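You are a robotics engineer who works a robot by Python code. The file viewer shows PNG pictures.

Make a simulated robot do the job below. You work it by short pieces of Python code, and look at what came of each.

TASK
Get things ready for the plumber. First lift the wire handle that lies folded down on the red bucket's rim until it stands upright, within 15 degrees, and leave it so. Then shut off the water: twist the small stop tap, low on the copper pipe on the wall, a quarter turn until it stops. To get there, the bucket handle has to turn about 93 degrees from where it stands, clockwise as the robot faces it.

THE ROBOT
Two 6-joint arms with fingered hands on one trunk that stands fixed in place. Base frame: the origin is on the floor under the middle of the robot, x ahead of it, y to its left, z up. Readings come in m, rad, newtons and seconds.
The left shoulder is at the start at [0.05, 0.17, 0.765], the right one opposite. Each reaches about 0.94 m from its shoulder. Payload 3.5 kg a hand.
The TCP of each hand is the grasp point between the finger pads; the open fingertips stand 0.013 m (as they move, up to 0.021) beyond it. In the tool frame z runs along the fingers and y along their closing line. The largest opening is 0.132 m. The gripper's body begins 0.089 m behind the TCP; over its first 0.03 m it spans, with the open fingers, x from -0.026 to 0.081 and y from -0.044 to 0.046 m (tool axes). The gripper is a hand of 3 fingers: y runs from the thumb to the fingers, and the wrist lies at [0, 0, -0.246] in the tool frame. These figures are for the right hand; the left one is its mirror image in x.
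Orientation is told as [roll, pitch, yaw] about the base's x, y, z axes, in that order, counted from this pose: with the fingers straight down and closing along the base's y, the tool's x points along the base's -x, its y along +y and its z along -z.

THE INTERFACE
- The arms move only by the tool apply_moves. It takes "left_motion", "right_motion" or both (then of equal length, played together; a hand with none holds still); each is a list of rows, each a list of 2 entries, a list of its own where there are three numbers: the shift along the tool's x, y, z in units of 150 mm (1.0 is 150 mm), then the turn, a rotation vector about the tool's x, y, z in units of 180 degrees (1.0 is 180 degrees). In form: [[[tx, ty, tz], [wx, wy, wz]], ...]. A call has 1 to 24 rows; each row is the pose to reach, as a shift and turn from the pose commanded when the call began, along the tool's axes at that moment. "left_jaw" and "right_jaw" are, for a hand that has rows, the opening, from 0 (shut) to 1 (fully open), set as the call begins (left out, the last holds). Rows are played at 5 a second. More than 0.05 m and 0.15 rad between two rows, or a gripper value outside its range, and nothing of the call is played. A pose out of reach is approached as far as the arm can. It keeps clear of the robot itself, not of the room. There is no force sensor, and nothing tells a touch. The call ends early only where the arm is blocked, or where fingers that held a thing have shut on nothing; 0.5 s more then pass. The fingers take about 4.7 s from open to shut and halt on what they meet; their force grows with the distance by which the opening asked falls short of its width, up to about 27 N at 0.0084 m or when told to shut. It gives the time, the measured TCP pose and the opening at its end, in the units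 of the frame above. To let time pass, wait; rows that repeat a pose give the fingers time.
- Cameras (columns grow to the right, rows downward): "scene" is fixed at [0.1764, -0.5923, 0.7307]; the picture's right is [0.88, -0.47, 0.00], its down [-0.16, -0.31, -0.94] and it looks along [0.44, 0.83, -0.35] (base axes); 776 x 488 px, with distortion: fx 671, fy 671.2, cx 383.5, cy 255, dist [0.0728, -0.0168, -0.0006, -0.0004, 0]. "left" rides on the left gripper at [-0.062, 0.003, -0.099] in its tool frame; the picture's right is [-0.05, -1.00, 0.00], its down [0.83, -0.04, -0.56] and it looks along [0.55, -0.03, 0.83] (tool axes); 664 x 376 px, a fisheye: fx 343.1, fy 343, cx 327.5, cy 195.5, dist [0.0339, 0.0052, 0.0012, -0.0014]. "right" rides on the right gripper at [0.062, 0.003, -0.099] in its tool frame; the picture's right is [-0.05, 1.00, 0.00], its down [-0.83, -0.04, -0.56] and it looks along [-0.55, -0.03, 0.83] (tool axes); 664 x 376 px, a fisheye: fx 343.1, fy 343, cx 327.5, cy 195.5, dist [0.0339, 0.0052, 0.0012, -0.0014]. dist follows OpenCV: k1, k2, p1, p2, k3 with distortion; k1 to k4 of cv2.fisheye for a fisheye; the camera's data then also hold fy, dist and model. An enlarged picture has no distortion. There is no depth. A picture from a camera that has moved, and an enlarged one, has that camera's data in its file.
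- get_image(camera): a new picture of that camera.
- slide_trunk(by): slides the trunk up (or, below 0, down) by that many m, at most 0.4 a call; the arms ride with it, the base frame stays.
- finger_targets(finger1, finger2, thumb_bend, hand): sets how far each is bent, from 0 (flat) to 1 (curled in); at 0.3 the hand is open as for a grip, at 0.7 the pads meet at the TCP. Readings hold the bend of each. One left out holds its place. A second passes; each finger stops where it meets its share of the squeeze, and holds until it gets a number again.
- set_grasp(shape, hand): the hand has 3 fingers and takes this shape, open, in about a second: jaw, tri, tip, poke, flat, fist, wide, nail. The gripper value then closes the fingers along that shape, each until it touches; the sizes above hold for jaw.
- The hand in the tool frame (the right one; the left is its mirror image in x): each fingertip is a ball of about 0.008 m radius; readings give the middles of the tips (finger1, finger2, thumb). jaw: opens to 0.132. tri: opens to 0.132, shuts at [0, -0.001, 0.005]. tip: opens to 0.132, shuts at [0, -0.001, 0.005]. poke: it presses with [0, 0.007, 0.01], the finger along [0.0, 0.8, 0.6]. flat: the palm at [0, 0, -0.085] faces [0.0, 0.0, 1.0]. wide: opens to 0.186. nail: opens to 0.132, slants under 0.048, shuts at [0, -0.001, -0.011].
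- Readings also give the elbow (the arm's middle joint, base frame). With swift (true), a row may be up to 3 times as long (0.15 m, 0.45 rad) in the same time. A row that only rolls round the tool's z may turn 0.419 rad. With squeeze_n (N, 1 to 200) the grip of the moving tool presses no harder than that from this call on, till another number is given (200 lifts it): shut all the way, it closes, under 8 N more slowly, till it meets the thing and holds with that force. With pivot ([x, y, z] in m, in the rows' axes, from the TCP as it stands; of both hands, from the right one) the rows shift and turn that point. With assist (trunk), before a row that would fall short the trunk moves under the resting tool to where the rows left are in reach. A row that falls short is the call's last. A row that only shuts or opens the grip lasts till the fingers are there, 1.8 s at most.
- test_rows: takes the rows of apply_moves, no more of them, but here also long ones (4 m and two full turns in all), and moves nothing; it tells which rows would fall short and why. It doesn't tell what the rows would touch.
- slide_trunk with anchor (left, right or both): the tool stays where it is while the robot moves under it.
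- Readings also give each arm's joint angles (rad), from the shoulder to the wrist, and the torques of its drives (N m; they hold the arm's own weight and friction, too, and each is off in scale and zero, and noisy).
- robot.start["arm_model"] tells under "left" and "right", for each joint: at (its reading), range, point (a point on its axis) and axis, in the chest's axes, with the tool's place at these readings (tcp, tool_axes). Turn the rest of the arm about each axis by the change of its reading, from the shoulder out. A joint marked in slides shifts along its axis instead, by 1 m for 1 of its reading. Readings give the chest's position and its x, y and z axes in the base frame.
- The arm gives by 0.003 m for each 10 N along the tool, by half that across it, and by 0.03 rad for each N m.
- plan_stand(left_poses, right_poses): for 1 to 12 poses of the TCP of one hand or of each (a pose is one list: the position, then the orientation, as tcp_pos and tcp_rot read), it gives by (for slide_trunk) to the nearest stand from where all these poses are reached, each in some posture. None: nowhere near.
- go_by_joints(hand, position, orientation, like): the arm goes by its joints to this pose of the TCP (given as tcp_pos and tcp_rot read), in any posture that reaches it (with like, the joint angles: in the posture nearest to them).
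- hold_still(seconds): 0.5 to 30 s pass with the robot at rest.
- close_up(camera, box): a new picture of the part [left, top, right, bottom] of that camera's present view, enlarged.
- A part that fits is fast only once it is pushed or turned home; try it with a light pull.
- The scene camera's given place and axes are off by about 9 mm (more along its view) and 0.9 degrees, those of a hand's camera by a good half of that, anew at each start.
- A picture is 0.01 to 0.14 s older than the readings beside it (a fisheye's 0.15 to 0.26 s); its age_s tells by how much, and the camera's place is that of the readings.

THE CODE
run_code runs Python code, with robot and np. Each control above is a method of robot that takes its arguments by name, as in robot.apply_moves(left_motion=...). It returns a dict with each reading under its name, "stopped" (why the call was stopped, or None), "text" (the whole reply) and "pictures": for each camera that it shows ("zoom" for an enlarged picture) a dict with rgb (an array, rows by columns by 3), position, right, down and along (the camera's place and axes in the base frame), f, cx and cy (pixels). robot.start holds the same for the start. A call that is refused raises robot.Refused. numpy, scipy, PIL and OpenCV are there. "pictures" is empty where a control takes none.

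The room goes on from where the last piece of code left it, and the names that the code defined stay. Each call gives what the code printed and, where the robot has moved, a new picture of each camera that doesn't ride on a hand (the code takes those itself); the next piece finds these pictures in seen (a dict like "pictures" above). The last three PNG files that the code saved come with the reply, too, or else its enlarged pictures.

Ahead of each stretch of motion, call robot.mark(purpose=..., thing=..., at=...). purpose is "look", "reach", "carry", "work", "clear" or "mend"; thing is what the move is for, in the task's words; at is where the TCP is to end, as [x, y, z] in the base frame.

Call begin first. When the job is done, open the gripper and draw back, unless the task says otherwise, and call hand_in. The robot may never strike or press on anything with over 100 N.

Request:
begin()

```text
The code runs in /workdir/runs/start0.
time_s: 0.0
left_tcp_pos: [0.4938, 0.4555, 0.6134]
left_tcp_rot: [0.001, 0.001, 0.001]
left_grip_width: 0.1318
left_shape: jaw
left_bend: [0.3, 0.3, 0.3]
left_fingertips: [[-0.012, 0.074, 0.0054], [0.0122, 0.0734, 0.0045], [0.0001, -0.0752, 0.0035]]
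left_joint angles: [0.571, 1.751, 0.0, 0.117, 0.0, -1.751, 1.0]
left_joint torques: [-0.76, 8.18, 0.66, 7.07, 0.07, -0.03, 0.1]
left_elbow: [0.4134, 0.4027, 0.8443]
right_tcp_pos: [0.6688, -0.0243, 0.6025]
right_tcp_rot: [0.002, 0.0, -0.001]
right_grip_width: 0.1317
right_shape: jaw
right_bend: [0.3, 0.3, 0.3]
right_fingertips: [[0.0122, 0.0737, 0.0053], [-0.0121, 0.0736, 0.0049], [-0.0003, -0.0749, 0.0039]]
right_joint angles: [-0.23, 1.702, 0.0, 0.222, 0.0, -1.702, -1.34]
right_joint torques: [1.15, 12.99, -0.83, 2.82, 0.0, 0.01, 0.05]
right_elbow: [0.5727, -0.0469, 0.8338]
trunk travel left (down, up): [-0.25, 0.46]
chest position: [0.0007, 0.0016, 0.7638]
chest axes: [[1.0, 0.0, -0.0002], [0.0, 1.0, -0.0005], [0.0002, 0.0005, 1.0]]
at 0 s; pictures: scene
```

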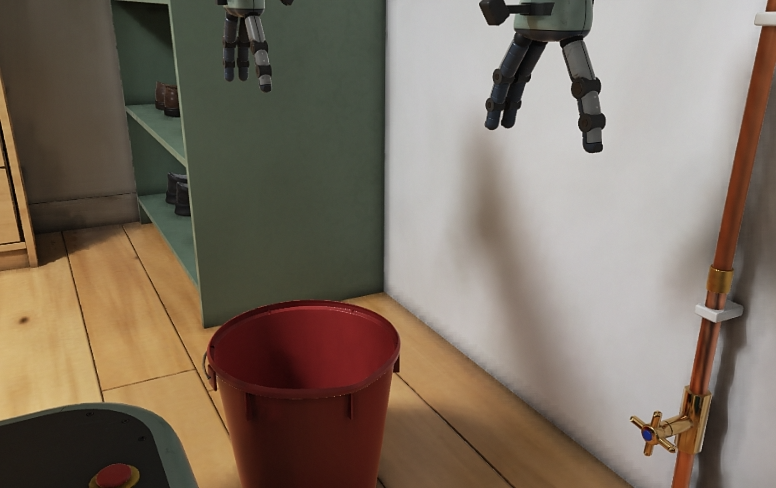

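```python
import json
from PIL import Image
print(robot.start.keys())
print(json.dumps(robot.start['arm_model'],default=lambda o: o.tolist() if hasattr(o,'tolist') else str(o)))
p=robot.start['pictures']['scene']
print({k:v for k,v in p.items() if k!='rgb'})
L0=robot.get_image(camera='left')['pictures']['left']
R0=robot.get_image(camera='right')['pictures']['right']
for n,p in (('L0',L0),('R0',R0)):
    print({k:v for k,v in p.items() if k!='rgb'})
    Image.fromarray(p['rgb']).resize((1328,752),Image.LANCZOS).save(n+'.png')
z=robot.close_up(camera='scene',box=[190,280,420,425])['pictures']['zoom']
print({k:v for k,v in z.items() if k!='rgb'}, z['rgb'].shape)
Image.fromarray(z['rgb']).save('z0.png'); Z0=z
```

```text
dict_keys(['stopped', 'text', 'time_s', 'left_tcp_pos', 'left_tcp_rot', 'left_grip_width', 'left_shape', 'left_bend', 'left_fingertips', 'left_joint angles', 'left_joint torques', 'left_elbow', 'right_tcp_pos', 'right_tcp_rot', 'right_grip_width', 'right_shape', 'right_bend', 'right_fingertips', 'right_joint angles', 'right_joint torques', 'right_elbow', 'trunk travel left (down, up)', 'chest position', 'chest axes', 'pictures', 'arm_model'])
{"left": {"at": [0.5702, 1.75091, 0.00017, 0.11694, 0.0, -1.75091, 1.0006], "range": [[-1.8675, 1.8675], [0.66323, 2.40855], [0.0, 0.0], [0.0, 0.27925], [-2.86234, 2.86234], [-2.00713, 2.00713], [-3.00197, 3.00197]], "point": [[0.0499, 0.1697, -0.1292], [0.0498, 0.1696, 0.0008], [0.2983, 0.3289, 0.0547], [0.4117, 0.4016, 0.0792], [0.4117, 0.4016, 0.0792], [0.4945, 0.4547, 0.0972], [0.4945, 0.4547, 0.0322]], "axis": [[-0.0002, -0.0005, 1.0], [0.5398, -0.8418, -0.0003], [0.0, 0.0, 0.0], [0.8281, 0.531, 0.1796], [-0.8281, -0.531, -0.1796], [0.5398, -0.8418, -0.0004], [-0.0002, -0.0005, 1.0]], "slides": [false, false, false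, true, false, false, false], "tcp": [0.4945, 0.4548, -0.1491], "tool_axes": [[-1.0, 0.0001, -0.0002], [0.0001, 1.0, 0.0005], [0.0002, 0.0005, -1.0]]}, "right": {"at": [-0.23038, 1.70152, 0.0, 0.22113, 0.0, -1.70152, -1.34041], "range": [[-1.8675, 1.8675], [0.66323, 2.40855], [0.0, 0.0], [0.0, 0.27925], [-2.86234, 2.86234], [-2.00713, 2.00713], [-3.00197, 3.00197]], "point": [[0.0499, -0.1703, -0.1294], [0.0498, -0.1704, 0.0006], [0.3394, -0.1025, 0.0398], [0.5721, -0.0479, 0.0713], [0.5721, -0.0479, 0.0713], [0.6686, -0.0253, 0.0844], [0.6686, -0.0253, 0.0194]], "axis": [[0.0002, 0.0005, -1.0], [0.2284, -0.9736, -0.0004], [0.0, 0.0, 0.0], [0.9652, 0.2263, 0.1307], [0.9652, 0.2263, 0.1307], [0.2283, -0.9736, -0.0004], [0.0002, 0.0004, -1.0]], "slides": [false, false, false, true, false, false, false], "tcp": [0.6687, -0.0252, -0.162], "tool_axes": [[-1.0, 0.0, -0.0002], [0.0, 1.0, 0.0004], [0.0002, 0.0004, -1.0]]}}
{'position': array([ 0.1764, -0.5923,  0.7307]), 'right': array([ 0.8813, -0.4726,  0.    ]), 'down': array([-0.1641, -0.306 , -0.9378]), 'along': array([ 0.4432,  0.8265, -0.3472]), 'f': 671.0, 'cx': 383.5, 'cy': 255.0, 'fy': 671.2, 'dist': array([ 0.0728, -0.0168, -0.0006, -0.0004,  0.    ]), 'model': 'radial', 'age_s': 0.026}
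{'position': array([0.5571, 0.459 , 0.7128]), 'right': array([ 5.080e-02, -9.988e-01,  3.000e-04]), 'down': array([-0.8304, -0.042 ,  0.5557]), 'along': array([-0.5549, -0.0285, -0.8314]), 'f': 343.1, 'cx': 327.5, 'cy': 195.5, 'fy': 343.0, 'dist': array([ 0.0339,  0.0052,  0.0012, -0.0014]), 'model': 'fisheye', 'age_s': 0.198}
{'position': array([ 0.6064, -0.0224,  0.7021]), 'right': array([5.180e-02, 9.987e-01, 4.000e-04]), 'down': array([ 0.8308, -0.0434,  0.5548]), 'along': array([ 0.5541, -0.0284, -0.8319]), 'f': 343.1, 'cx': 327.5, 'cy': 195.5, 'fy': 343.0, 'dist': array([ 0.0339,  0.0052,  0.0012, -0.0014]), 'model': 'fisheye', 'age_s': 0.21}
{'position': array([ 0.1764, -0.5923,  0.7307]), 'right': array([ 0.8813, -0.4726,  0.    ]), 'down': array([-0.1641, -0.306 , -0.9378]), 'along': array([ 0.4432,  0.8265, -0.3472]), 'f': 2266.6, 'cx': 651.1, 'cy': -84.2, 'age_s': 0.026} (487, 776, 3)
at 0 s; pictures: L0.png, R0.png, z0.png
```

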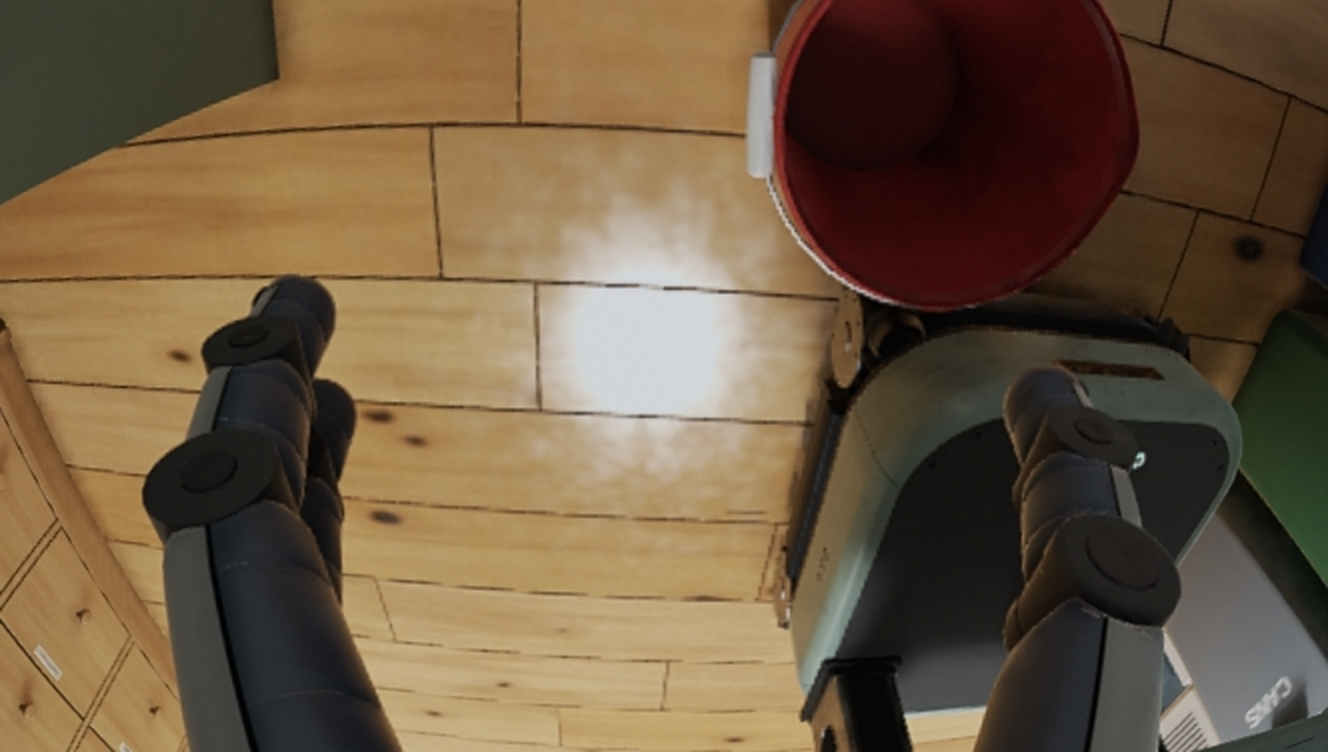

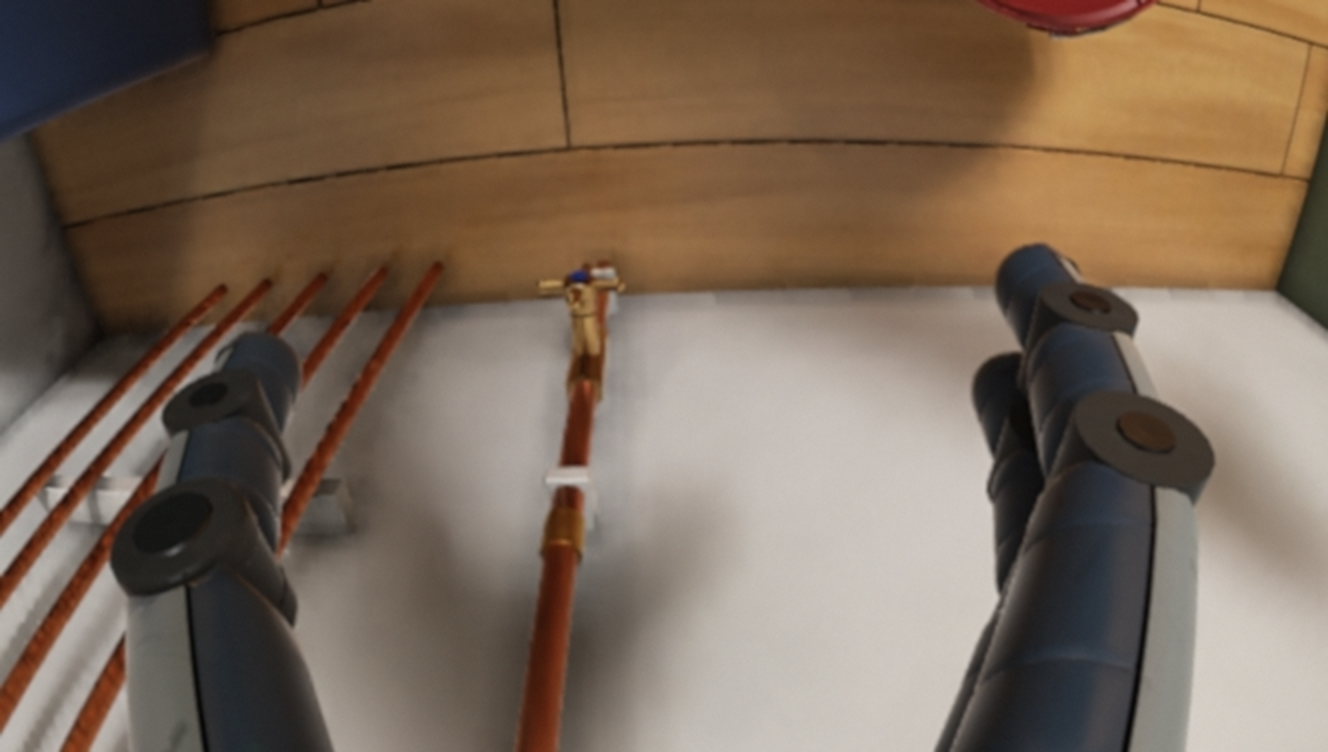

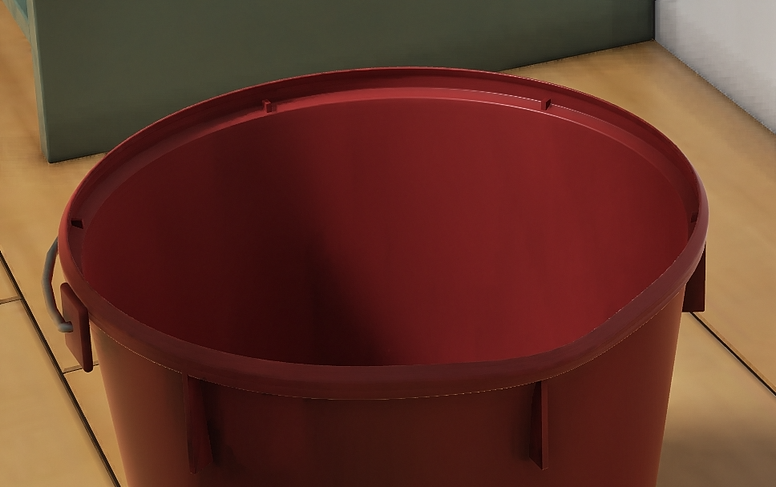

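```python
import cv2
S0=robot.start['pictures']['scene']
def cu(cam,box,name):
    z=robot.close_up(camera=cam,box=box)['pictures']['zoom']
    Image.fromarray(z['rgb']).save(name+'.png')
    print(name,{k:(np.round(v,4).tolist() if not isinstance(v,str) else v) for k,v in z.items() if k!='rgb'}, z['rgb'].shape)
    return z
ZL1=cu('left',[350,0,590,170],'ZL1')
ZS2=cu('scene',[610,375,740,470],'ZS2')
ZR1=cu('right',[240,115,350,215],'ZR1')
```

```text
ZL1 {'position': [0.5571, 0.459, 0.7128], 'right': [0.0508, -0.9988, 0.0003], 'down': [-0.8304, -0.042, 0.5557], 'along': [-0.5549, -0.0285, -0.8314], 'f': 666.8, 'cx': -43.9, 'cy': 620.3, 'age_s': 0.198} (664, 664, 3)
ZS2 {'position': [0.1764, -0.5923, 0.7307], 'right': [0.8813, -0.4726, 0.0], 'down': [-0.1641, -0.306, -0.9378], 'along': [0.4432, 0.8265, -0.3472], 'f': 3467.1, 'cx': -1092.7, 'cy': -608.4, 'age_s': 0.026} (487, 776, 3)
ZR1 {'position': [0.6064, -0.0224, 0.7021], 'right': [0.0518, 0.9987, 0.0004], 'down': [0.8308, -0.0434, 0.5548], 'along': [0.5541, -0.0284, -0.8319], 'f': 2005.7, 'cx': 530.4, 'cy': 517.8, 'age_s': 0.21} (664, 664, 3)
at 0 s; pictures: ZL1.png, ZS2.png, ZR1.png
```

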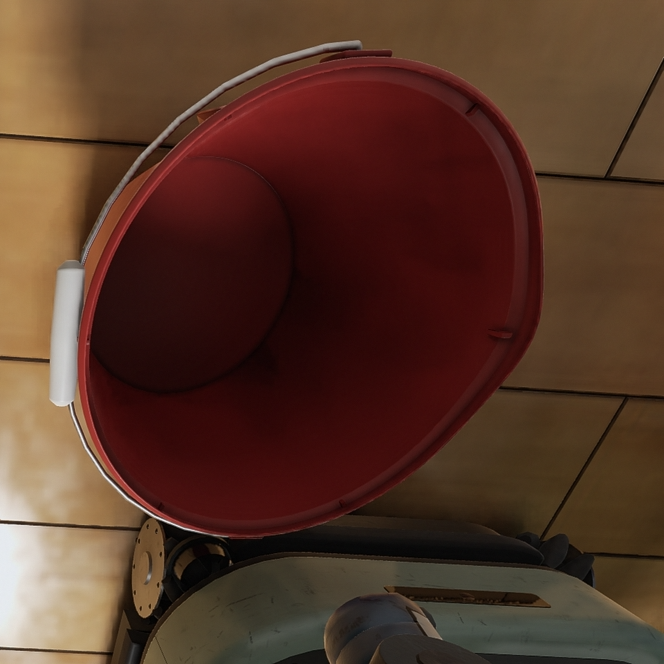

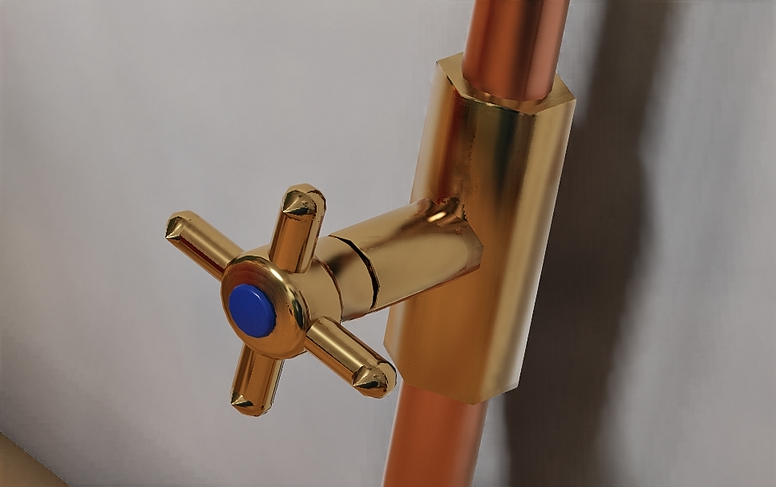

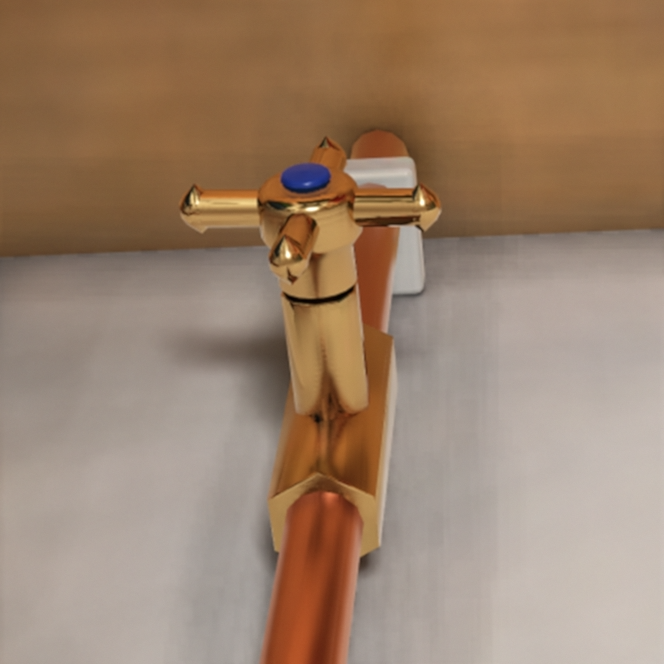

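```python
from scipy.spatial.transform import Rotation as Rot
from scipy.optimize import least_squares
np.set_printoptions(precision=4,suppress=True,linewidth=150)
def ray(p,u,v):
    f=p['f'];fy=p.get('fy',f)
    K=np.array([[f,0,p['cx']],[0,fy,p['cy']],[0,0,1.]])
    m=p.get('model')
    pt=np.array([[[u,v]]],float)
    if m=='fisheye': x,y=cv2.fisheye.undistortPoints(pt,K,np.array(p['dist'],float))[0,0]
    elif m=='radial': x,y=cv2.undistortPoints(pt,K,np.array(p['dist'],float))[0,0]
    else: x,y=(u-p['cx'])/f,(v-p['cy'])/fy
    d=x*np.array(p['right'])+y*np.array(p['down'])+np.array(p['along'])
    return np.array(p['position']),d/np.linalg.norm(d)
def proj(p,X):
    X=np.atleast_2d(X)-p['position']
    c=np.stack([X@p['right'],X@p['down'],X@p['along']],1)
    f=p['f'];fy=p.get('fy',f)
    K=np.array([[f,0,p['cx']],[0,fy,p['cy']],[0,0,1.]])
    m=p.get('model')
    if m=='fisheye': return cv2.fisheye.projectPoints(c[None],np.zeros(3),np.zeros(3),K,np.array(p['dist'],float))[0][0]
    if m=='radial': return cv2.projectPoints(c,np.zeros(3),np.zeros(3),K,np.array(p['dist'],float))[0][:,0]
    return np.stack([c[:,0]/c[:,2]*f+p['cx'],c[:,1]/c[:,2]*fy+p['cy']],1)
def tri(*rays):
    A=np.zeros((3,3));b=np.zeros(3)
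    for o,d in rays:
        M=np.eye(3)-np.outer(d,d);A+=M;b+=M@o
    X=np.linalg.solve(A,b)
    return X,[round(float(np.linalg.norm(np.cross(X-o,d))),4) for o,d in rays]
def onplane(r,ax,val):
    o,d=r; return o+d*(val-o[ax])/d[ax]
for n,a,b in [('cap',(250,311),(305,175)),('top',(304,200),(289,260)),('bot',(251,402),(329,155)),('+y',(182,228),(425,207)),('-y',(377,379),(196,208))]:
    print(n,tri(ray(ZS2,*a),ray(ZR1,*b)))
print('wall',onplane(ray(S0,384,291),2,0),onplane(ray(S0,630,484),2,0), onplane(ray(R0,350,146),2,0))
print('shelf',onplane(ray(S0,204,327),2,0),onplane(ray(L0,139,39),2,0))
# rim fit
rimS=[(58,240),(75,190),(110,152),(180,110),(270,81),(388,67),(500,74),(600,98),(670,141),(700,180),(709,215)]
rimL=[(395,58),(330,60),(270,80),(215,113),(165,160),(120,225),(92,290),(79,360),(85,420),(110,475),(150,512),(200,532),(460,76),(510,125)]
for zz in (0.24,0.26,0.28,0.30):
    out=[]
    for p,pts in ((Z0,rimS),(ZL1,rimL)):
        P=np.array([onplane(ray(p,*q),2,zz) for q in pts])[:,:2]
        r=least_squares(lambda c:np.linalg.norm(P-c[:2],axis=1)-c[2],[.5,.1,.13])
        out.append((r.x,np.abs(r.fun).max().round(4)))
    print(zz,out)
```

```text
cap (array([ 0.8269, -0.0956,  0.2048]), [0.0028, 0.0028])
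top (array([ 0.837 , -0.0981,  0.2358]), [0.0031, 0.0031])
bot (array([ 0.8358, -0.093 ,  0.1723]), [0.0032, 0.0032])
+y (array([ 0.8365, -0.0639,  0.2078]), [0.0028, 0.0028])
-y (array([ 0.8369, -0.127 ,  0.2009]), [0.0029, 0.0029])
wall [0.9762 0.8962 0.    ] [0.9563 0.0176 0.    ] [0.9424 0.0114 0.    ]
shelf [0.489 0.91  0.   ] [0.4691 0.8643 0.    ]
0.24 [(array([0.5144, 0.3003, 0.1485]), np.float64(0.003)), (array([0.4763, 0.2259, 0.1461]), np.float64(0.0012))]
0.26 [(array([0.5006, 0.2639, 0.1425]), np.float64(0.0029)), (array([0.4797, 0.2358, 0.1399]), np.float64(0.0012))]
0.28 [(array([0.4868, 0.2275, 0.1364]), np.float64(0.0028)), (array([0.4831, 0.2456, 0.1337]), np.float64(0.0011))]
0.3 [(array([0.473 , 0.1911, 0.1303]), np.float64(0.0027)), (array([0.4865, 0.2555, 0.1275]), np.float64(0.0011))]
at 0 s; pictures: none, as the robot has not moved
```

```python
ZL2=cu('left',[345,15,425,100],'ZL2')
ZS3=cu('scene',[185,335,285,400],'ZS3')
ZR2=cu('right',[480,0,590,50],'ZR2')
```

```text
ZL2 {'position': [0.5571, 0.459, 0.7128], 'right': [0.0508, -0.9988, 0.0003], 'down': [-0.8304, -0.042, 0.5557], 'along': [-0.5549, -0.0285, -0.8314], 'f': 2179.2, 'cx': -72.2, 'cy': 1285.0, 'age_s': 0.198} (664, 664, 3)
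ZS3 {'position': [0.1764, -0.5923, 0.7307], 'right': [0.8813, -0.4726, 0.0], 'down': [-0.1641, -0.306, -0.9378], 'along': [0.4432, 0.8265, -0.3472], 'f': 5044.3, 'cx': 1496.8, 'cy': -597.4, 'age_s': 0.026} (487, 776, 3)
ZR2 {'position': [0.6064, -0.0224, 0.7021], 'right': [0.0518, 0.9987, 0.0004], 'down': [0.8308, -0.0434, 0.5548], 'along': [0.5541, -0.0284, -0.8319], 'f': 1186.1, 'cx': -595.3, 'cy': 1084.9, 'age_s': 0.21} (664, 664, 3)
at 0 s; pictures: ZL2.png, ZS3.png, ZR2.png
```

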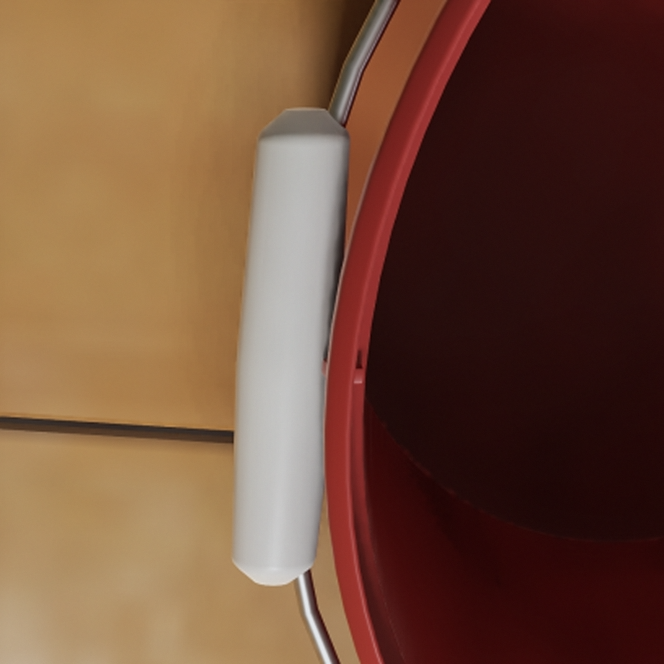

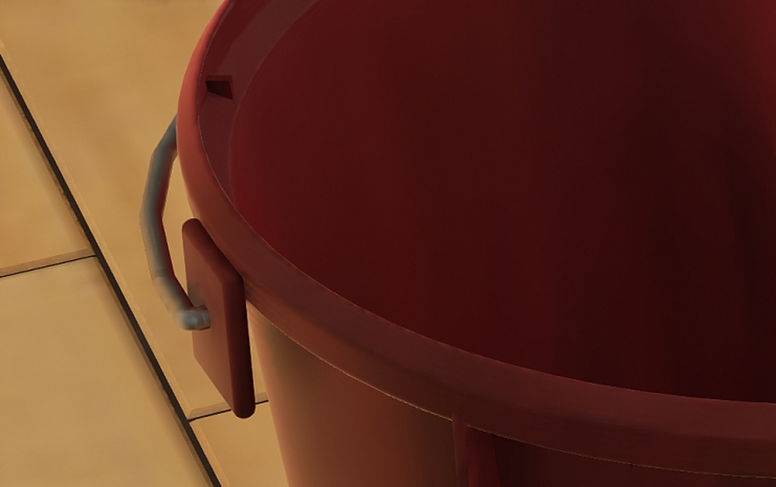

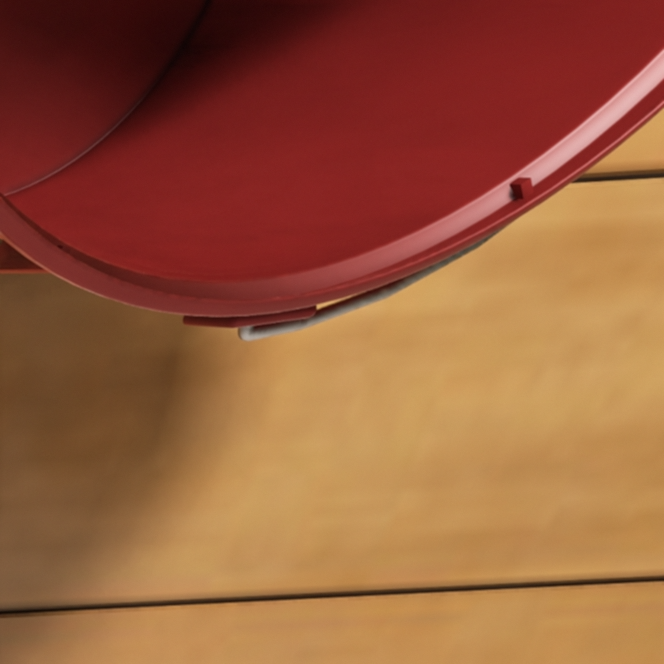

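```python
print('far pivot',tri(ray(ZL1,358,45),ray(ZR2,245,334)))
print('lug corners',tri(ray(ZL1,391,53),ray(ZR2,184,320)))
for zz in (0.24,0.25,0.26):
    print(zz,'near piv',onplane(ray(ZS3,188,319),2,zz),'far',onplane(ray(ZL1,358,45),2,zz))
    a=onplane(ray(ZL2,305,122),2,zz-.008);b=onplane(ray(ZL2,274,570),2,zz-.008)
    print('  grip',a,b,(a+b)/2,np.linalg.norm(a-b),np.degrees(np.arctan2(*(a-b)[[1,0]])))
    print('  mid',onplane(ray(ZL2,238,358),2,zz-.008),onplane(ray(ZL2,332,362),2,zz-.008))
wire=[(358,45),(325,47),(275,62),(228,85),(185,116),(148,151),(117,190),(92,236),(72,415),(86,450),(104,477),(128,500),(155,517)]
P=np.array([onplane(ray(ZL1,*q),2,0.25) for q in wire]);print(P)
r=least_squares(lambda c:np.linalg.norm(P[:,:2]-c[:2],axis=1)-c[2],[.5,.1,.13]);print(r.x,r.fun)
```

```text
far pivot (array([0.6283, 0.2484, 0.248 ]), [0.003, 0.003])
lug corners (array([0.6248, 0.2286, 0.2463]), [0.0016, 0.0016])
0.24 near piv [0.3515 0.2548 0.24  ] far [0.6264 0.2446 0.24  ]
  grip [0.5132 0.3827 0.232 ] [0.427  0.3768 0.232 ] [0.4701 0.3797 0.232 ] 0.08646451903692638 3.948316010524073
  mid [0.4695 0.3902 0.232 ] [0.4698 0.3707 0.232 ]
0.25 near piv [0.348  0.2376 0.25  ] far [0.625  0.2492 0.25  ]
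  grip [0.5141 0.3843 0.242 ] [0.4297 0.3785 0.242 ] [0.4719 0.3814 0.242 ] 0.08466617213516014 3.948316010524093
  mid [0.4714 0.3916 0.242 ] [0.4716 0.3725 0.242 ]
0.26 near piv [0.3444 0.2203 0.26  ] far [0.6235 0.2537 0.26  ]
  grip [0.515  0.3859 0.252 ] [0.4324 0.3802 0.252 ] [0.4737 0.383  0.252 ] 0.08286782523339374 3.948316010524083
  mid [0.4732 0.3931 0.252 ] [0.4734 0.3743 0.252 ]
[[0.625  0.2492 0.25  ]
 [0.6233 0.2663 0.25  ]
 [0.6159 0.2909 0.25  ]
 [0.6051 0.3133 0.25  ]
 [0.5906 0.3334 0.25  ]
 [0.5738 0.3506 0.25  ]
 [0.5545 0.3647 0.25  ]
 [0.5306 0.3755 0.25  ]
 [0.423  0.3717 0.25  ]
 [0.3988 0.358  0.25  ]
 [0.3793 0.3417 0.25  ]
 [0.3624 0.3207 0.25  ]
 [0.3497 0.2976 0.25  ]]
[0.4815 0.2404 0.1437] [ 0.      0.0004 -0.0002 -0.0002 -0.0004  0.      0.0004 -0.     -0.      0.      0.0001 -0.0001 -0.0001]
at 0 s; pictures: none, as the robot has not moved
```

```python
R0m=np.diag([-1.,1,-1])
def rpy2R(r): return Rot.from_euler('xyz',r).as_matrix()@R0m
def R2rpy(R): return Rot.from_matrix(R@R0m.T).as_euler('xyz')
def Rax(a,deg): 
    a=np.array(a,float);return Rot.from_rotvec(a/np.linalg.norm(a)*np.radians(deg)).as_matrix()
def simple(hand,p,R,zs):
    sh=np.array([0.05,0.17 if hand=='left' else -0.17,zs])
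    w=p-0.246*R[:,2];d=w-sh;L=np.linalg.norm(d)
    return dict(ext=round(L-0.42,3),pitch=round(np.degrees(np.arcsin(d[2]/L)),1),wr=round(np.degrees(np.arccos(d@R[:,2]/L)),1))
HC=np.array([0.4815,0.2400,0.248]);HY=3.8;HR=0.1415
def hframe():
    ax=Rax([0,0,1],HY)@np.array([1.,0,0]);rad=Rax([0,0,1],HY)@np.array([0,1.,0]);return ax,rad
def gripc(a):
    ax,rad=hframe();a=np.radians(a);return HC+HR*(np.cos(a)*rad+np.sin(a)*np.array([0,0,1.]))
def Rh(th): return rpy2R([np.radians(th-90),0,np.radians(HY)])
TAP=np.array([0.837,-0.0955,0.204])
def Rt(phi): # tool z=+x; phi clockwise as the robot sees it; 0: tool y=+y, tool x=-z
    return Rax([1,0,0],phi)@np.array([[0,0,1],[0,1,0],[-1,0,0.]])
for zs in (0.60,0.615,0.63):
    print(zs)
    for th in (25,30,35):
        print('  th',th,simple('left',gripc(-3),Rh(th),zs),simple('left',gripc(-3)-0.05*Rh(th)[:,2],Rh(th),zs))
    print('  up',simple('left',gripc(90),Rh(90),zs),simple('left',gripc(90)+[0,0,.08],Rh(90),zs))
    print('  tap',simple('right',TAP+[0.005,0,0],Rt(0),zs))
lp=[list(gripc(-3))+list(R2rpy(Rh(30))),list(gripc(-3)-0.05*Rh(30)[:,2])+list(R2rpy(Rh(30))),list(gripc(30))+list(R2rpy(Rh(30))),list(gripc(60))+list(R2rpy(Rh(60))),list(gripc(90))+list(R2rpy(Rh(90)))]
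rp=[list(TAP)+list(R2rpy(Rt(a))) for a in (-39,51,141,231)]
print(robot.plan_stand(left_poses=lp,right_poses=rp)['text'])
```

```text
0.6
  th 25 {'ext': np.float64(0.227), 'pitch': np.float64(-23.2), 'wr': np.float64(113.6)} {'ext': np.float64(0.249), 'pitch': np.float64(-20.5), 'wr': np.float64(117.6)}
  th 30 {'ext': np.float64(0.214), 'pitch': np.float64(-21.9), 'wr': np.float64(110.7)} {'ext': np.float64(0.233), 'pitch': np.float64(-18.9), 'wr': np.float64(114.8)}
  th 35 {'ext': np.float64(0.2), 'pitch': np.float64(-20.6), 'wr': np.float64(107.8)} {'ext': np.float64(0.217), 'pitch': np.float64(-17.3), 'wr': np.float64(112.1)}
  up {'ext': np.float64(0.019), 'pitch': np.float64(4.6), 'wr': np.float64(94.6)} {'ext': np.float64(0.032), 'pitch': np.float64(14.8), 'wr': np.float64(104.8)}
  tap {'ext': np.float64(0.259), 'pitch': np.float64(-35.7), 'wr': np.float64(36.4)}
0.615
  th 25 {'ext': np.float64(0.233), 'pitch': np.float64(-24.4), 'wr': np.float64(112.8)} {'ext': np.float64(0.254), 'pitch': np.float64(-21.7), 'wr': np.float64(116.7)}
  th 30 {'ext': np.float64(0.22), 'pitch': np.float64(-23.1), 'wr': np.float64(109.8)} {'ext': np.float64(0.238), 'pitch': np.float64(-20.1), 'wr': np.float64(113.9)}
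  th 35 {'ext': np.float64(0.206), 'pitch': np.float64(-21.9), 'wr': np.float64(106.8)} {'ext': np.float64(0.222), 'pitch': np.float64(-18.6), 'wr': np.float64(111.1)}
  up {'ext': np.float64(0.018), 'pitch': np.float64(2.7), 'wr': np.float64(92.7)} {'ext': np.float64(0.029), 'pitch': np.float64(12.9), 'wr': np.float64(102.9)}
  tap {'ext': np.float64(0.267), 'pitch': np.float64(-36.7), 'wr': np.float64(37.4)}
0.63
  th 25 {'ext': np.float64(0.24), 'pitch': np.float64(-25.6), 'wr': np.float64(112.0)} {'ext': np.float64(0.26), 'pitch': np.float64(-22.9), 'wr': np.float64(115.9)}
  th 30 {'ext': np.float64(0.226), 'pitch': np.float64(-24.4), 'wr': np.float64(108.9)} {'ext': np.float64(0.244), 'pitch': np.float64(-21.3), 'wr': np.float64(113.0)}
  th 35 {'ext': np.float64(0.211), 'pitch': np.float64(-23.2), 'wr': np.float64(105.8)} {'ext': np.float64(0.227), 'pitch': np.float64(-19.9), 'wr': np.float64(110.1)}
  up {'ext': np.float64(0.017), 'pitch': np.float64(0.7), 'wr': np.float64(90.7)} {'ext': np.float64(0.025), 'pitch': np.float64(11.1), 'wr': np.float64(101.1)}
  tap {'ext': np.float64(0.277), 'pitch': np.float64(-37.7), 'wr': np.float64(38.4)}
by: None
at 0 s; pictures: scene
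```

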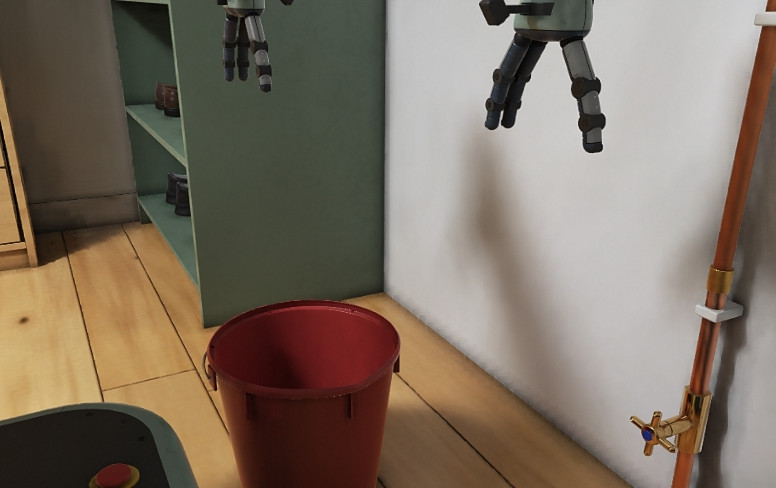

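```python
for p in lp: print('L',np.round(p,3),robot.plan_stand(left_poses=[[float(x) for x in p]])['text'])
for a in (-129,-84,-39,6,51,96,141,186):
    p=list(TAP)+list(R2rpy(Rt(a)))
    print('R',a,np.round(p,3),robot.plan_stand(right_poses=[[float(x) for x in p]])['text'])
print(robot.plan_stand(left_poses=lp)['text'])
for th in (20,25,30,35,40,45):
    print(th,robot.plan_stand(left_poses=[list(gripc(-3))+list(R2rpy(Rh(th)))])['text'],robot.plan_stand(left_poses=[list(gripc(-3))+list(R2rpy(Rh(th)))],right_poses=[rp[0]])['text'])
```

```text
L [ 0.472  0.381  0.241 -1.047  0.     0.066] by: -0.2
L [ 0.469  0.424  0.266 -1.047  0.     0.066] by: None
L [ 0.473  0.362  0.319 -1.047  0.     0.066] by: -0.1
L [ 0.477  0.311  0.371 -0.524  0.     0.066] by: 0.0
L [0.482 0.24  0.389 0.    0.    0.066] by: 0.0
R -129 [ 0.837 -0.096  0.204 -1.571  0.681  1.571] by: -0.2
R -84 [ 0.837 -0.096  0.204 -1.571 -0.105  1.571] by: None
R -39 [ 0.837 -0.096  0.204 -1.571 -0.89   1.571] by: -0.2
R 6 [ 0.837 -0.096  0.204  1.571 -1.466 -1.571] by: -0.2
R 51 [ 0.837 -0.096  0.204  1.571 -0.681 -1.571] by: -0.2
R 96 [ 0.837 -0.096  0.204  1.571  0.105 -1.571] by: -0.2
R 141 [ 0.837 -0.096  0.204  1.571  0.89  -1.571] by: -0.2
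R 186 [ 0.837 -0.096  0.204 -1.571  1.466  1.571] by: -0.2
by: None
20 by: None by: None
25 by: -0.2 by: -0.2
30 by: -0.2 by: -0.2
35 by: -0.2 by: -0.2
40 by: -0.2 by: -0.2
45 by: -0.2 by: -0.2
at 0 s; pictures: scene
```

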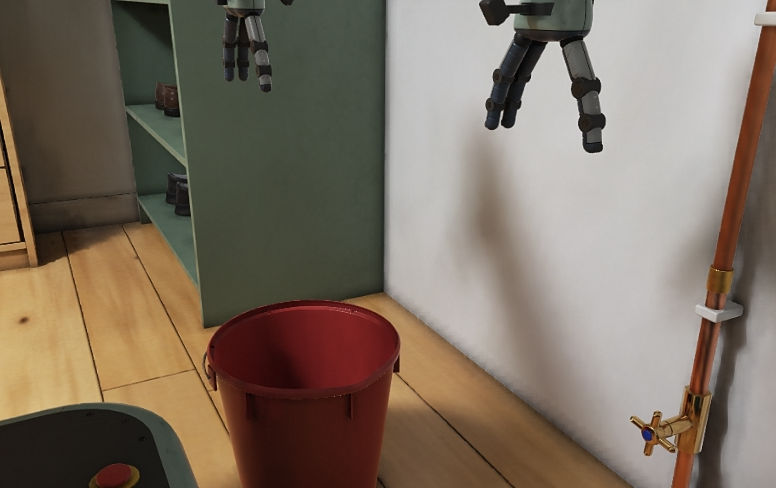

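```python
robot.mark(purpose='reach',thing='wire handle of the red bucket',at=[0.472,0.375,0.26])
r=robot.slide_trunk(by=-0.17)
print(r['text']);last=r
L1=robot.get_image(camera='left')['pictures']['left']
R1=robot.get_image(camera='right')['pictures']['right']
def cuat(cam,P,half,name,base):
    u,v=proj(base,P)[0];H,W=base['rgb'].shape[:2]
    box=[max(0,u-half),max(0,v-half),min(W,u+half),min(H,v+half)]
    return cu(cam,[int(round(b)) for b in box],name)
ZL3=cuat('left',gripc(-3),70,'ZL3',L1)
ZL4=cu('left',[400,0,664,260],'ZL4')
ZR3=cuat('right',TAP,55,'ZR3',R1)
```

```text
time_s: 2.7
left_tcp_pos: [0.4939, 0.4556, 0.4458]
left_tcp_rot: [0.001, 0.001, 0.001]
left_grip_width: 0.1318
left_shape: jaw
left_bend: [0.3, 0.3, 0.3]
left_fingertips: [[-0.012, 0.074, 0.0054], [0.0122, 0.0734, 0.0045], [0.0001, -0.0752, 0.0035]]
left_joint angles: [0.571, 1.756, 0.0, 0.117, 0.0, -1.756, 1.0]
left_joint torques: [-1.2, 8.02, 1.01, 6.97, 0.05, 0.16, 0.08]
left_elbow: [0.4106, 0.4027, 0.6736]
right_tcp_pos: [0.6685, -0.025, 0.4328]
right_tcp_rot: [0.0, 0.0, -0.001]
right_grip_width: 0.1317
right_shape: jaw
right_bend: [0.3, 0.3, 0.3]
right_fingertips: [[0.0122, 0.0737, 0.0053], [-0.0121, 0.0736, 0.0049], [-0.0003, -0.0749, 0.0039]]
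right_joint angles: [-0.23, 1.705, 0.0, 0.222, 0.0, -1.705, -1.34]
right_joint torques: [1.48, 12.8, -0.87, 3.0, 0.01, 0.07, 0.0]
right_elbow: [0.57, -0.0456, 0.6678]
trunk travel left (down, up): [-0.08, 0.63]
chest position: [-0.0004, -0.0001, 0.5937]
chest axes: [[1.0, 0.0, -0.0002], [0.0, 1.0, -0.0005], [0.0002, 0.0005, 1.0]]
ZL3 {'position': [0.5561, 0.4615, 0.5453], 'right': [0.0528, -0.9987, 0.001], 'down': [-0.83, -0.0433, 0.556], 'along': [-0.5552, -0.0302, -0.8312], 'f': 1357.3, 'cx': -42.9, 'cy': 800.9, 'age_s': 0.195} (664, 664, 3)
ZL4 {'position': [0.5561, 0.4615, 0.5453], 'right': [0.0528, -0.9987, 0.001], 'down': [-0.83, -0.0433, 0.556], 'along': [-0.5552, -0.0302, -0.8312], 'f': 468.5, 'cx': -101.7, 'cy': 490.7, 'age_s': 0.195} (664, 664, 3)
ZR3 {'position': [0.6056, -0.0209, 0.5332], 'right': [0.0499, 0.9988, -0.0025], 'down': [0.8312, -0.0402, 0.5545], 'along': [0.5537, -0.0297, -0.8322], 'f': 1989.6, 'cx': 649.6, 'cy': 267.9, 'age_s': 0.206} (664, 664, 3)
at 3 s; pictures: scene, ZL3.png, ZL4.png, ZR3.png
```

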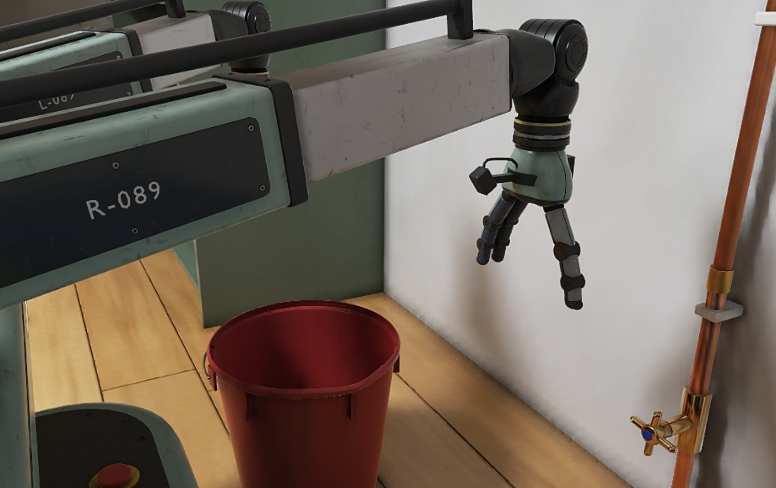

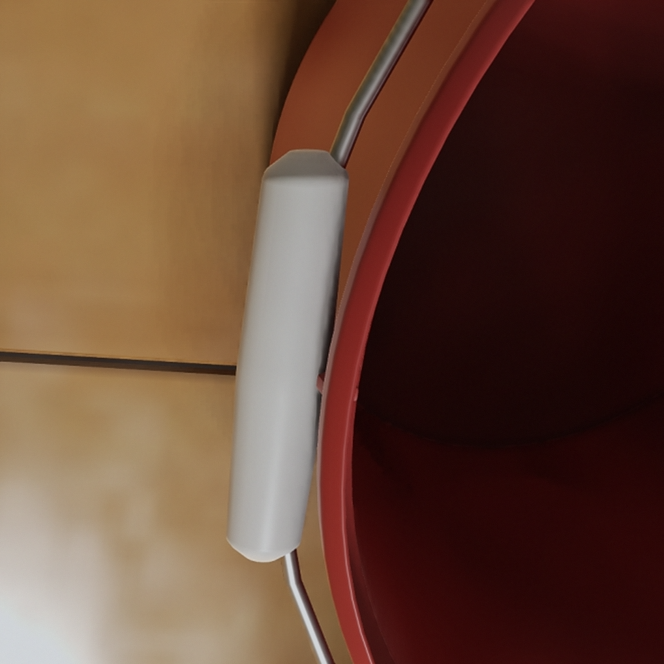

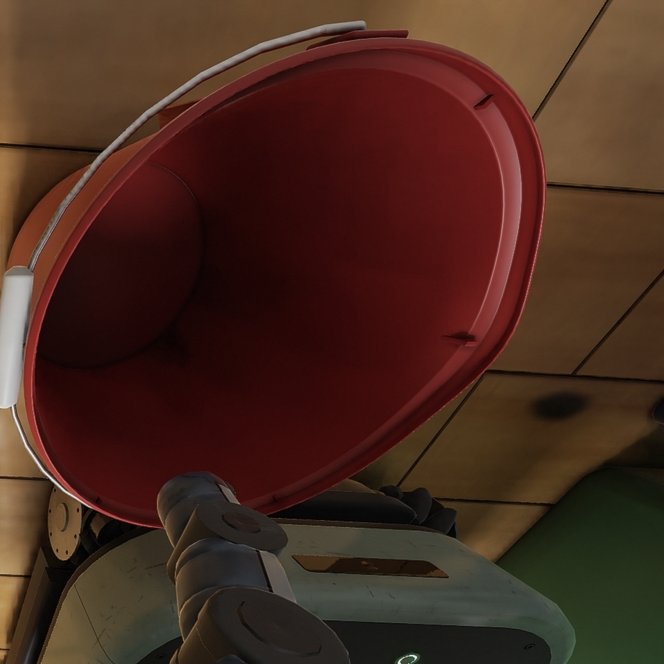

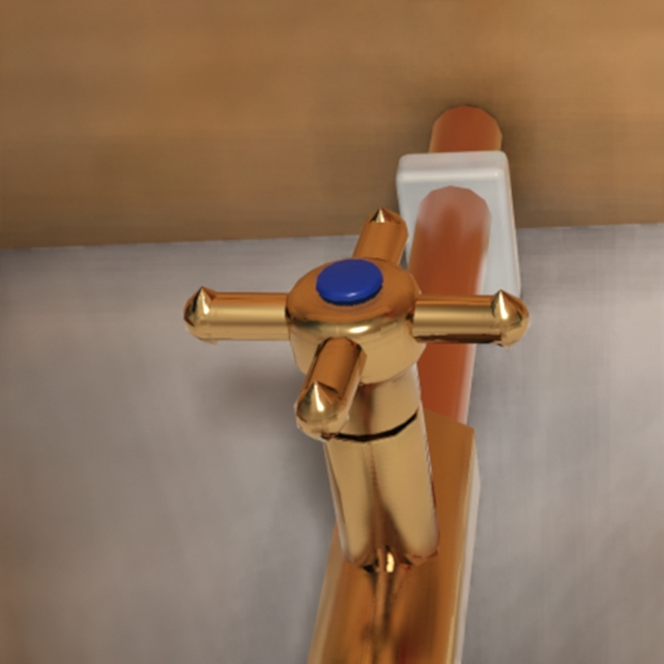

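```python
print(tri(ray(ZL2,337,118),ray(ZL3,339,160)), tri(ray(ZL2,304,573),ray(ZL3,290,552)), tri(ray(ZL2,358,377),ray(ZL3,355,396)))
print('pivot',tri(ray(ZL1,358,45),ray(ZL4,362,25)))
a=onplane(ray(ZL3,306,168),2,.241);b=onplane(ray(ZL3,263,546),2,.241);print(a,b,(a+b)/2)
print('cap',tri(ray(ZR1,305,175),ray(ZR3,349,279)),tri(ray(ZS2,250,311),ray(ZR3,349,279)))
cmd={h:(np.array(last[h+'_tcp_pos']),rpy2R(last[h+'_tcp_rot'])) for h in ('left','right')}
def rows(hand,poses):
    p0,Rr=cmd[hand];out=[];pp,Rp=p0,Rr
    for p,R in poses:
        dt=np.linalg.norm(p-pp);da=Rot.from_matrix(Rp.T@R).magnitude()
        if dt>0.05 or da>0.15: print('long row',round(dt,3),round(da,3))
        out.append([(Rr.T@(p-p0)/0.15).tolist(),(Rot.from_matrix(Rr.T@R).as_rotvec()/np.pi).tolist()]);pp,Rp=p,R
    return out
def test(hand,poses): print(robot.test_rows(**{hand+'_motion':rows(hand,poses)})['text'])
def go(hand,poses,jaw=None,**kw):
    global last
    a={hand+'_motion':rows(hand,poses)}
    if jaw is not None: a[hand+'_jaw']=jaw
    r=robot.apply_moves(**a,**kw);last=r
    p=np.array(r[hand+'_tcp_pos']);R=rpy2R(r[hand+'_tcp_rot'])
    print('stopped',r['stopped'],'t',r['time_s'],'pos',p,'err',p-poses[-1][0],'roterr',Rot.from_matrix(poses[-1][1].T@R).as_rotvec())
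    for k in ('grip_width','bend','fingertips','joint angles','joint torques'): print('  ',k,r[hand+'_'+k])
    cmd[hand]=(p,R) if r['stopped'] else poses[-1]
    return r
ax,rad=hframe();UP=np.array([0,0,1.])
def scoop(a,th,w,d,s):
    R=Rh(th);n=-R[:,1];z=R[:,2]
    T=gripc(a)-d*n+s*z
    return (T+(w/2+0.008)*n-0.013*z,R)
pre=scoop(-3,36,0.075,0.026,-0.022)
ins=scoop(-3,32,0.075,0.023,0.012)
print(pre[0],ins[0],simple('left',*pre,0.595),simple('left',*ins,0.595))
def ease(n): 
    t=np.arange(1,n+1)/n;return 0.5*t+0.5*(3*t**2-2*t**3)
def bez(P,t):
    P=[np.array(x,float) for x in P]
    while len(P)>1: P=[a+(b-a)*t for a,b in zip(P[:-1],P[1:])]
    return P[0]
def slerp(Ra,Rb,t): return Ra@Rot.from_rotvec(Rot.from_matrix(Ra.T@Rb).as_rotvec()*t).as_matrix()
p0,Ra=cmd['left']
path1=[(bez([p0,pre[0]+[0,0.055,0.05],pre[0]],t),slerp(Ra,pre[1],t)) for t in ease(11)]
for p,R in path1:
    th=p+R@[0,-0.046,0.013];f=p+R@[0,0.046,0.013];th2=p+R@[0,-0.075,0.005]
    print(p,'thumb r,z',round((th-HC)@rad,3),round(th[2],3),round((th2-HC)@rad,3),round(th2[2],3),'fing',round((f-HC)@rad,3),round(f[2],3))
test('left',path1+[ins])
```

```text
(array([0.5126, 0.3749, 0.2209]), [0.0007, 0.0007]) (array([0.4265, 0.3714, 0.2339]), [0.0011, 0.0011]) (array([0.4696, 0.3685, 0.248 ]), [0.0008, 0.0008])
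pivot (array([0.6276, 0.2429, 0.2357]), [0.0006, 0.0006])
[0.5129 0.387  0.241 ] [0.4301 0.3811 0.241 ] [0.4715 0.3841 0.241 ]
cap (array([ 0.8263, -0.0939,  0.2009]), [0.0005, 0.0005]) (array([ 0.8287, -0.0945,  0.2027]), [0.003, 0.003])
[0.471  0.3978 0.2769] [0.4729 0.3699 0.2602] {'ext': np.float64(0.195), 'pitch': np.float64(-16.4), 'wr': np.float64(111.0)} {'ext': np.float64(0.193), 'pitch': np.float64(-19.5), 'wr': np.float64(110.4)}
[0.4914 0.4551 0.4325] thumb r,z 0.167 0.422 0.139 0.431 fing 0.259 0.417
[0.4882 0.4539 0.4151] thumb r,z 0.166 0.408 0.138 0.42 fing 0.257 0.396
[0.4847 0.4516 0.3953] thumb r,z 0.163 0.392 0.137 0.406 fing 0.253 0.373
[0.4812 0.448  0.3745] thumb r,z 0.16 0.376 0.135 0.393 fing 0.247 0.348
[0.4781 0.4429 0.354 ] thumb r,z 0.155 0.361 0.132 0.38 fing 0.239 0.323
[0.4755 0.4363 0.3348] thumb r,z 0.15 0.347 0.129 0.368 fing 0.23 0.301
[0.4735 0.4286 0.3177] thumb r,z 0.144 0.334 0.125 0.358 fing 0.218 0.28
[0.4722 0.4201 0.3033] thumb r,z 0.137 0.324 0.121 0.349 fing 0.206 0.263
[0.4714 0.4117 0.2916] thumb r,z 0.131 0.316 0.117 0.343 fing 0.194 0.249
[0.4711 0.4039 0.2829] thumb r,z 0.125 0.31 0.113 0.338 fing 0.183 0.239
[0.471  0.3978 0.2769] thumb r,z 0.121 0.307 0.11 0.335 fing 0.175 0.232
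every row is in reach
left fingertips at the last pose, as now bent (base frame): [[0.483, 0.405, 0.194], [0.46, 0.403, 0.194], [0.476, 0.326, 0.321]]
at 3 s; pictures: scene
```

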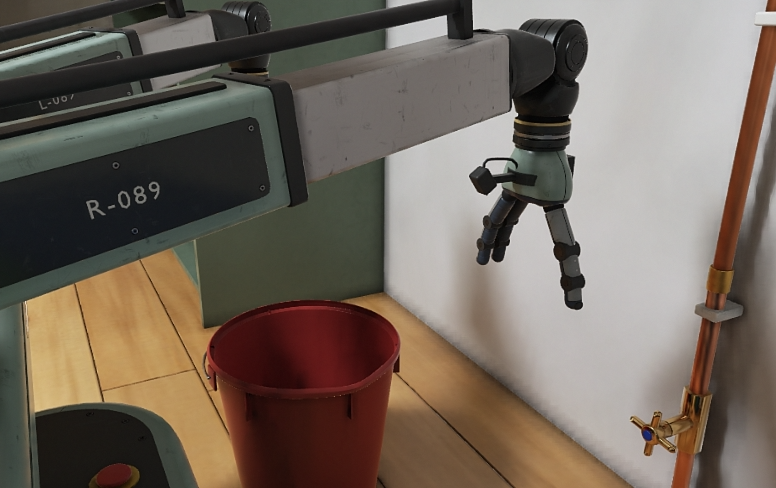

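```python
robot.mark(purpose='reach',thing='wire handle of the red bucket',at=ins[0].tolist())
r=go('left',path1,jaw=0.57)
L2=robot.get_image(camera='left')['pictures']['left']
Image.fromarray(L2['rgb']).resize((1328,752),Image.LANCZOS).save('L2.png')
ZL5=cuat('left',gripc(-3),125,'ZL5',L2)
print(proj(ZL5,np.array([gripc(-3)+ax*0.042,gripc(-3),gripc(-3)-ax*0.042])))
def tips(hand,r=None):
    r=r or last
    return np.array(r[hand+'_tcp_pos'])+np.array(r[hand+'_fingertips'])@rpy2R(r[hand+'_tcp_rot']).T
print(tips('left'),proj(L2,tips('left'))*2,proj(ZL5,tips('left')))
```

```text
stopped None t 6.1 pos [0.4737 0.3956 0.2752] err [ 0.0027 -0.0022 -0.0017] roterr [ 0.0015 -0.0039  0.0009]
   grip_width 0.0762
   bend [0.47, 0.47, 0.48]
   fingertips [[-0.0118, 0.0446, 0.006], [0.0112, 0.0446, 0.0061], [0.0003, -0.047, 0.0044]]
   joint angles [0.803, 1.285, 0.0, 0.194, 0.7, -1.932, 0.864]
   joint torques [-1.02, 9.16, 0.65, -8.19, 0.56, -0.74, 0.06]
ZL5 {'position': [0.5305, 0.4816, 0.3306], 'right': [0.0891, -0.5809, 0.8091], 'down': [-0.8592, 0.3661, 0.3574], 'along': [-0.5039, -0.7271, -0.4664], 'f': 791.0, 'cx': 465.1, 'cy': 459.6, 'age_s': 0.19} (664, 664, 3)
[[351.2978 108.7876]
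 [357.9323 356.4295]
 [362.7356 535.7181]]
[[0.4841 0.4177 0.2356]
 [0.4612 0.416  0.2355]
 [0.4754 0.3645 0.3107]] [[403.6658 290.6969]
 [420.1751 399.04  ]
 [908.1389 376.5887]] [[161.1682 338.2707]
 [184.5309 469.209 ]
 [769.3837 442.2719]]
at 6 s; pictures: scene, L2.png, ZL5.png
```

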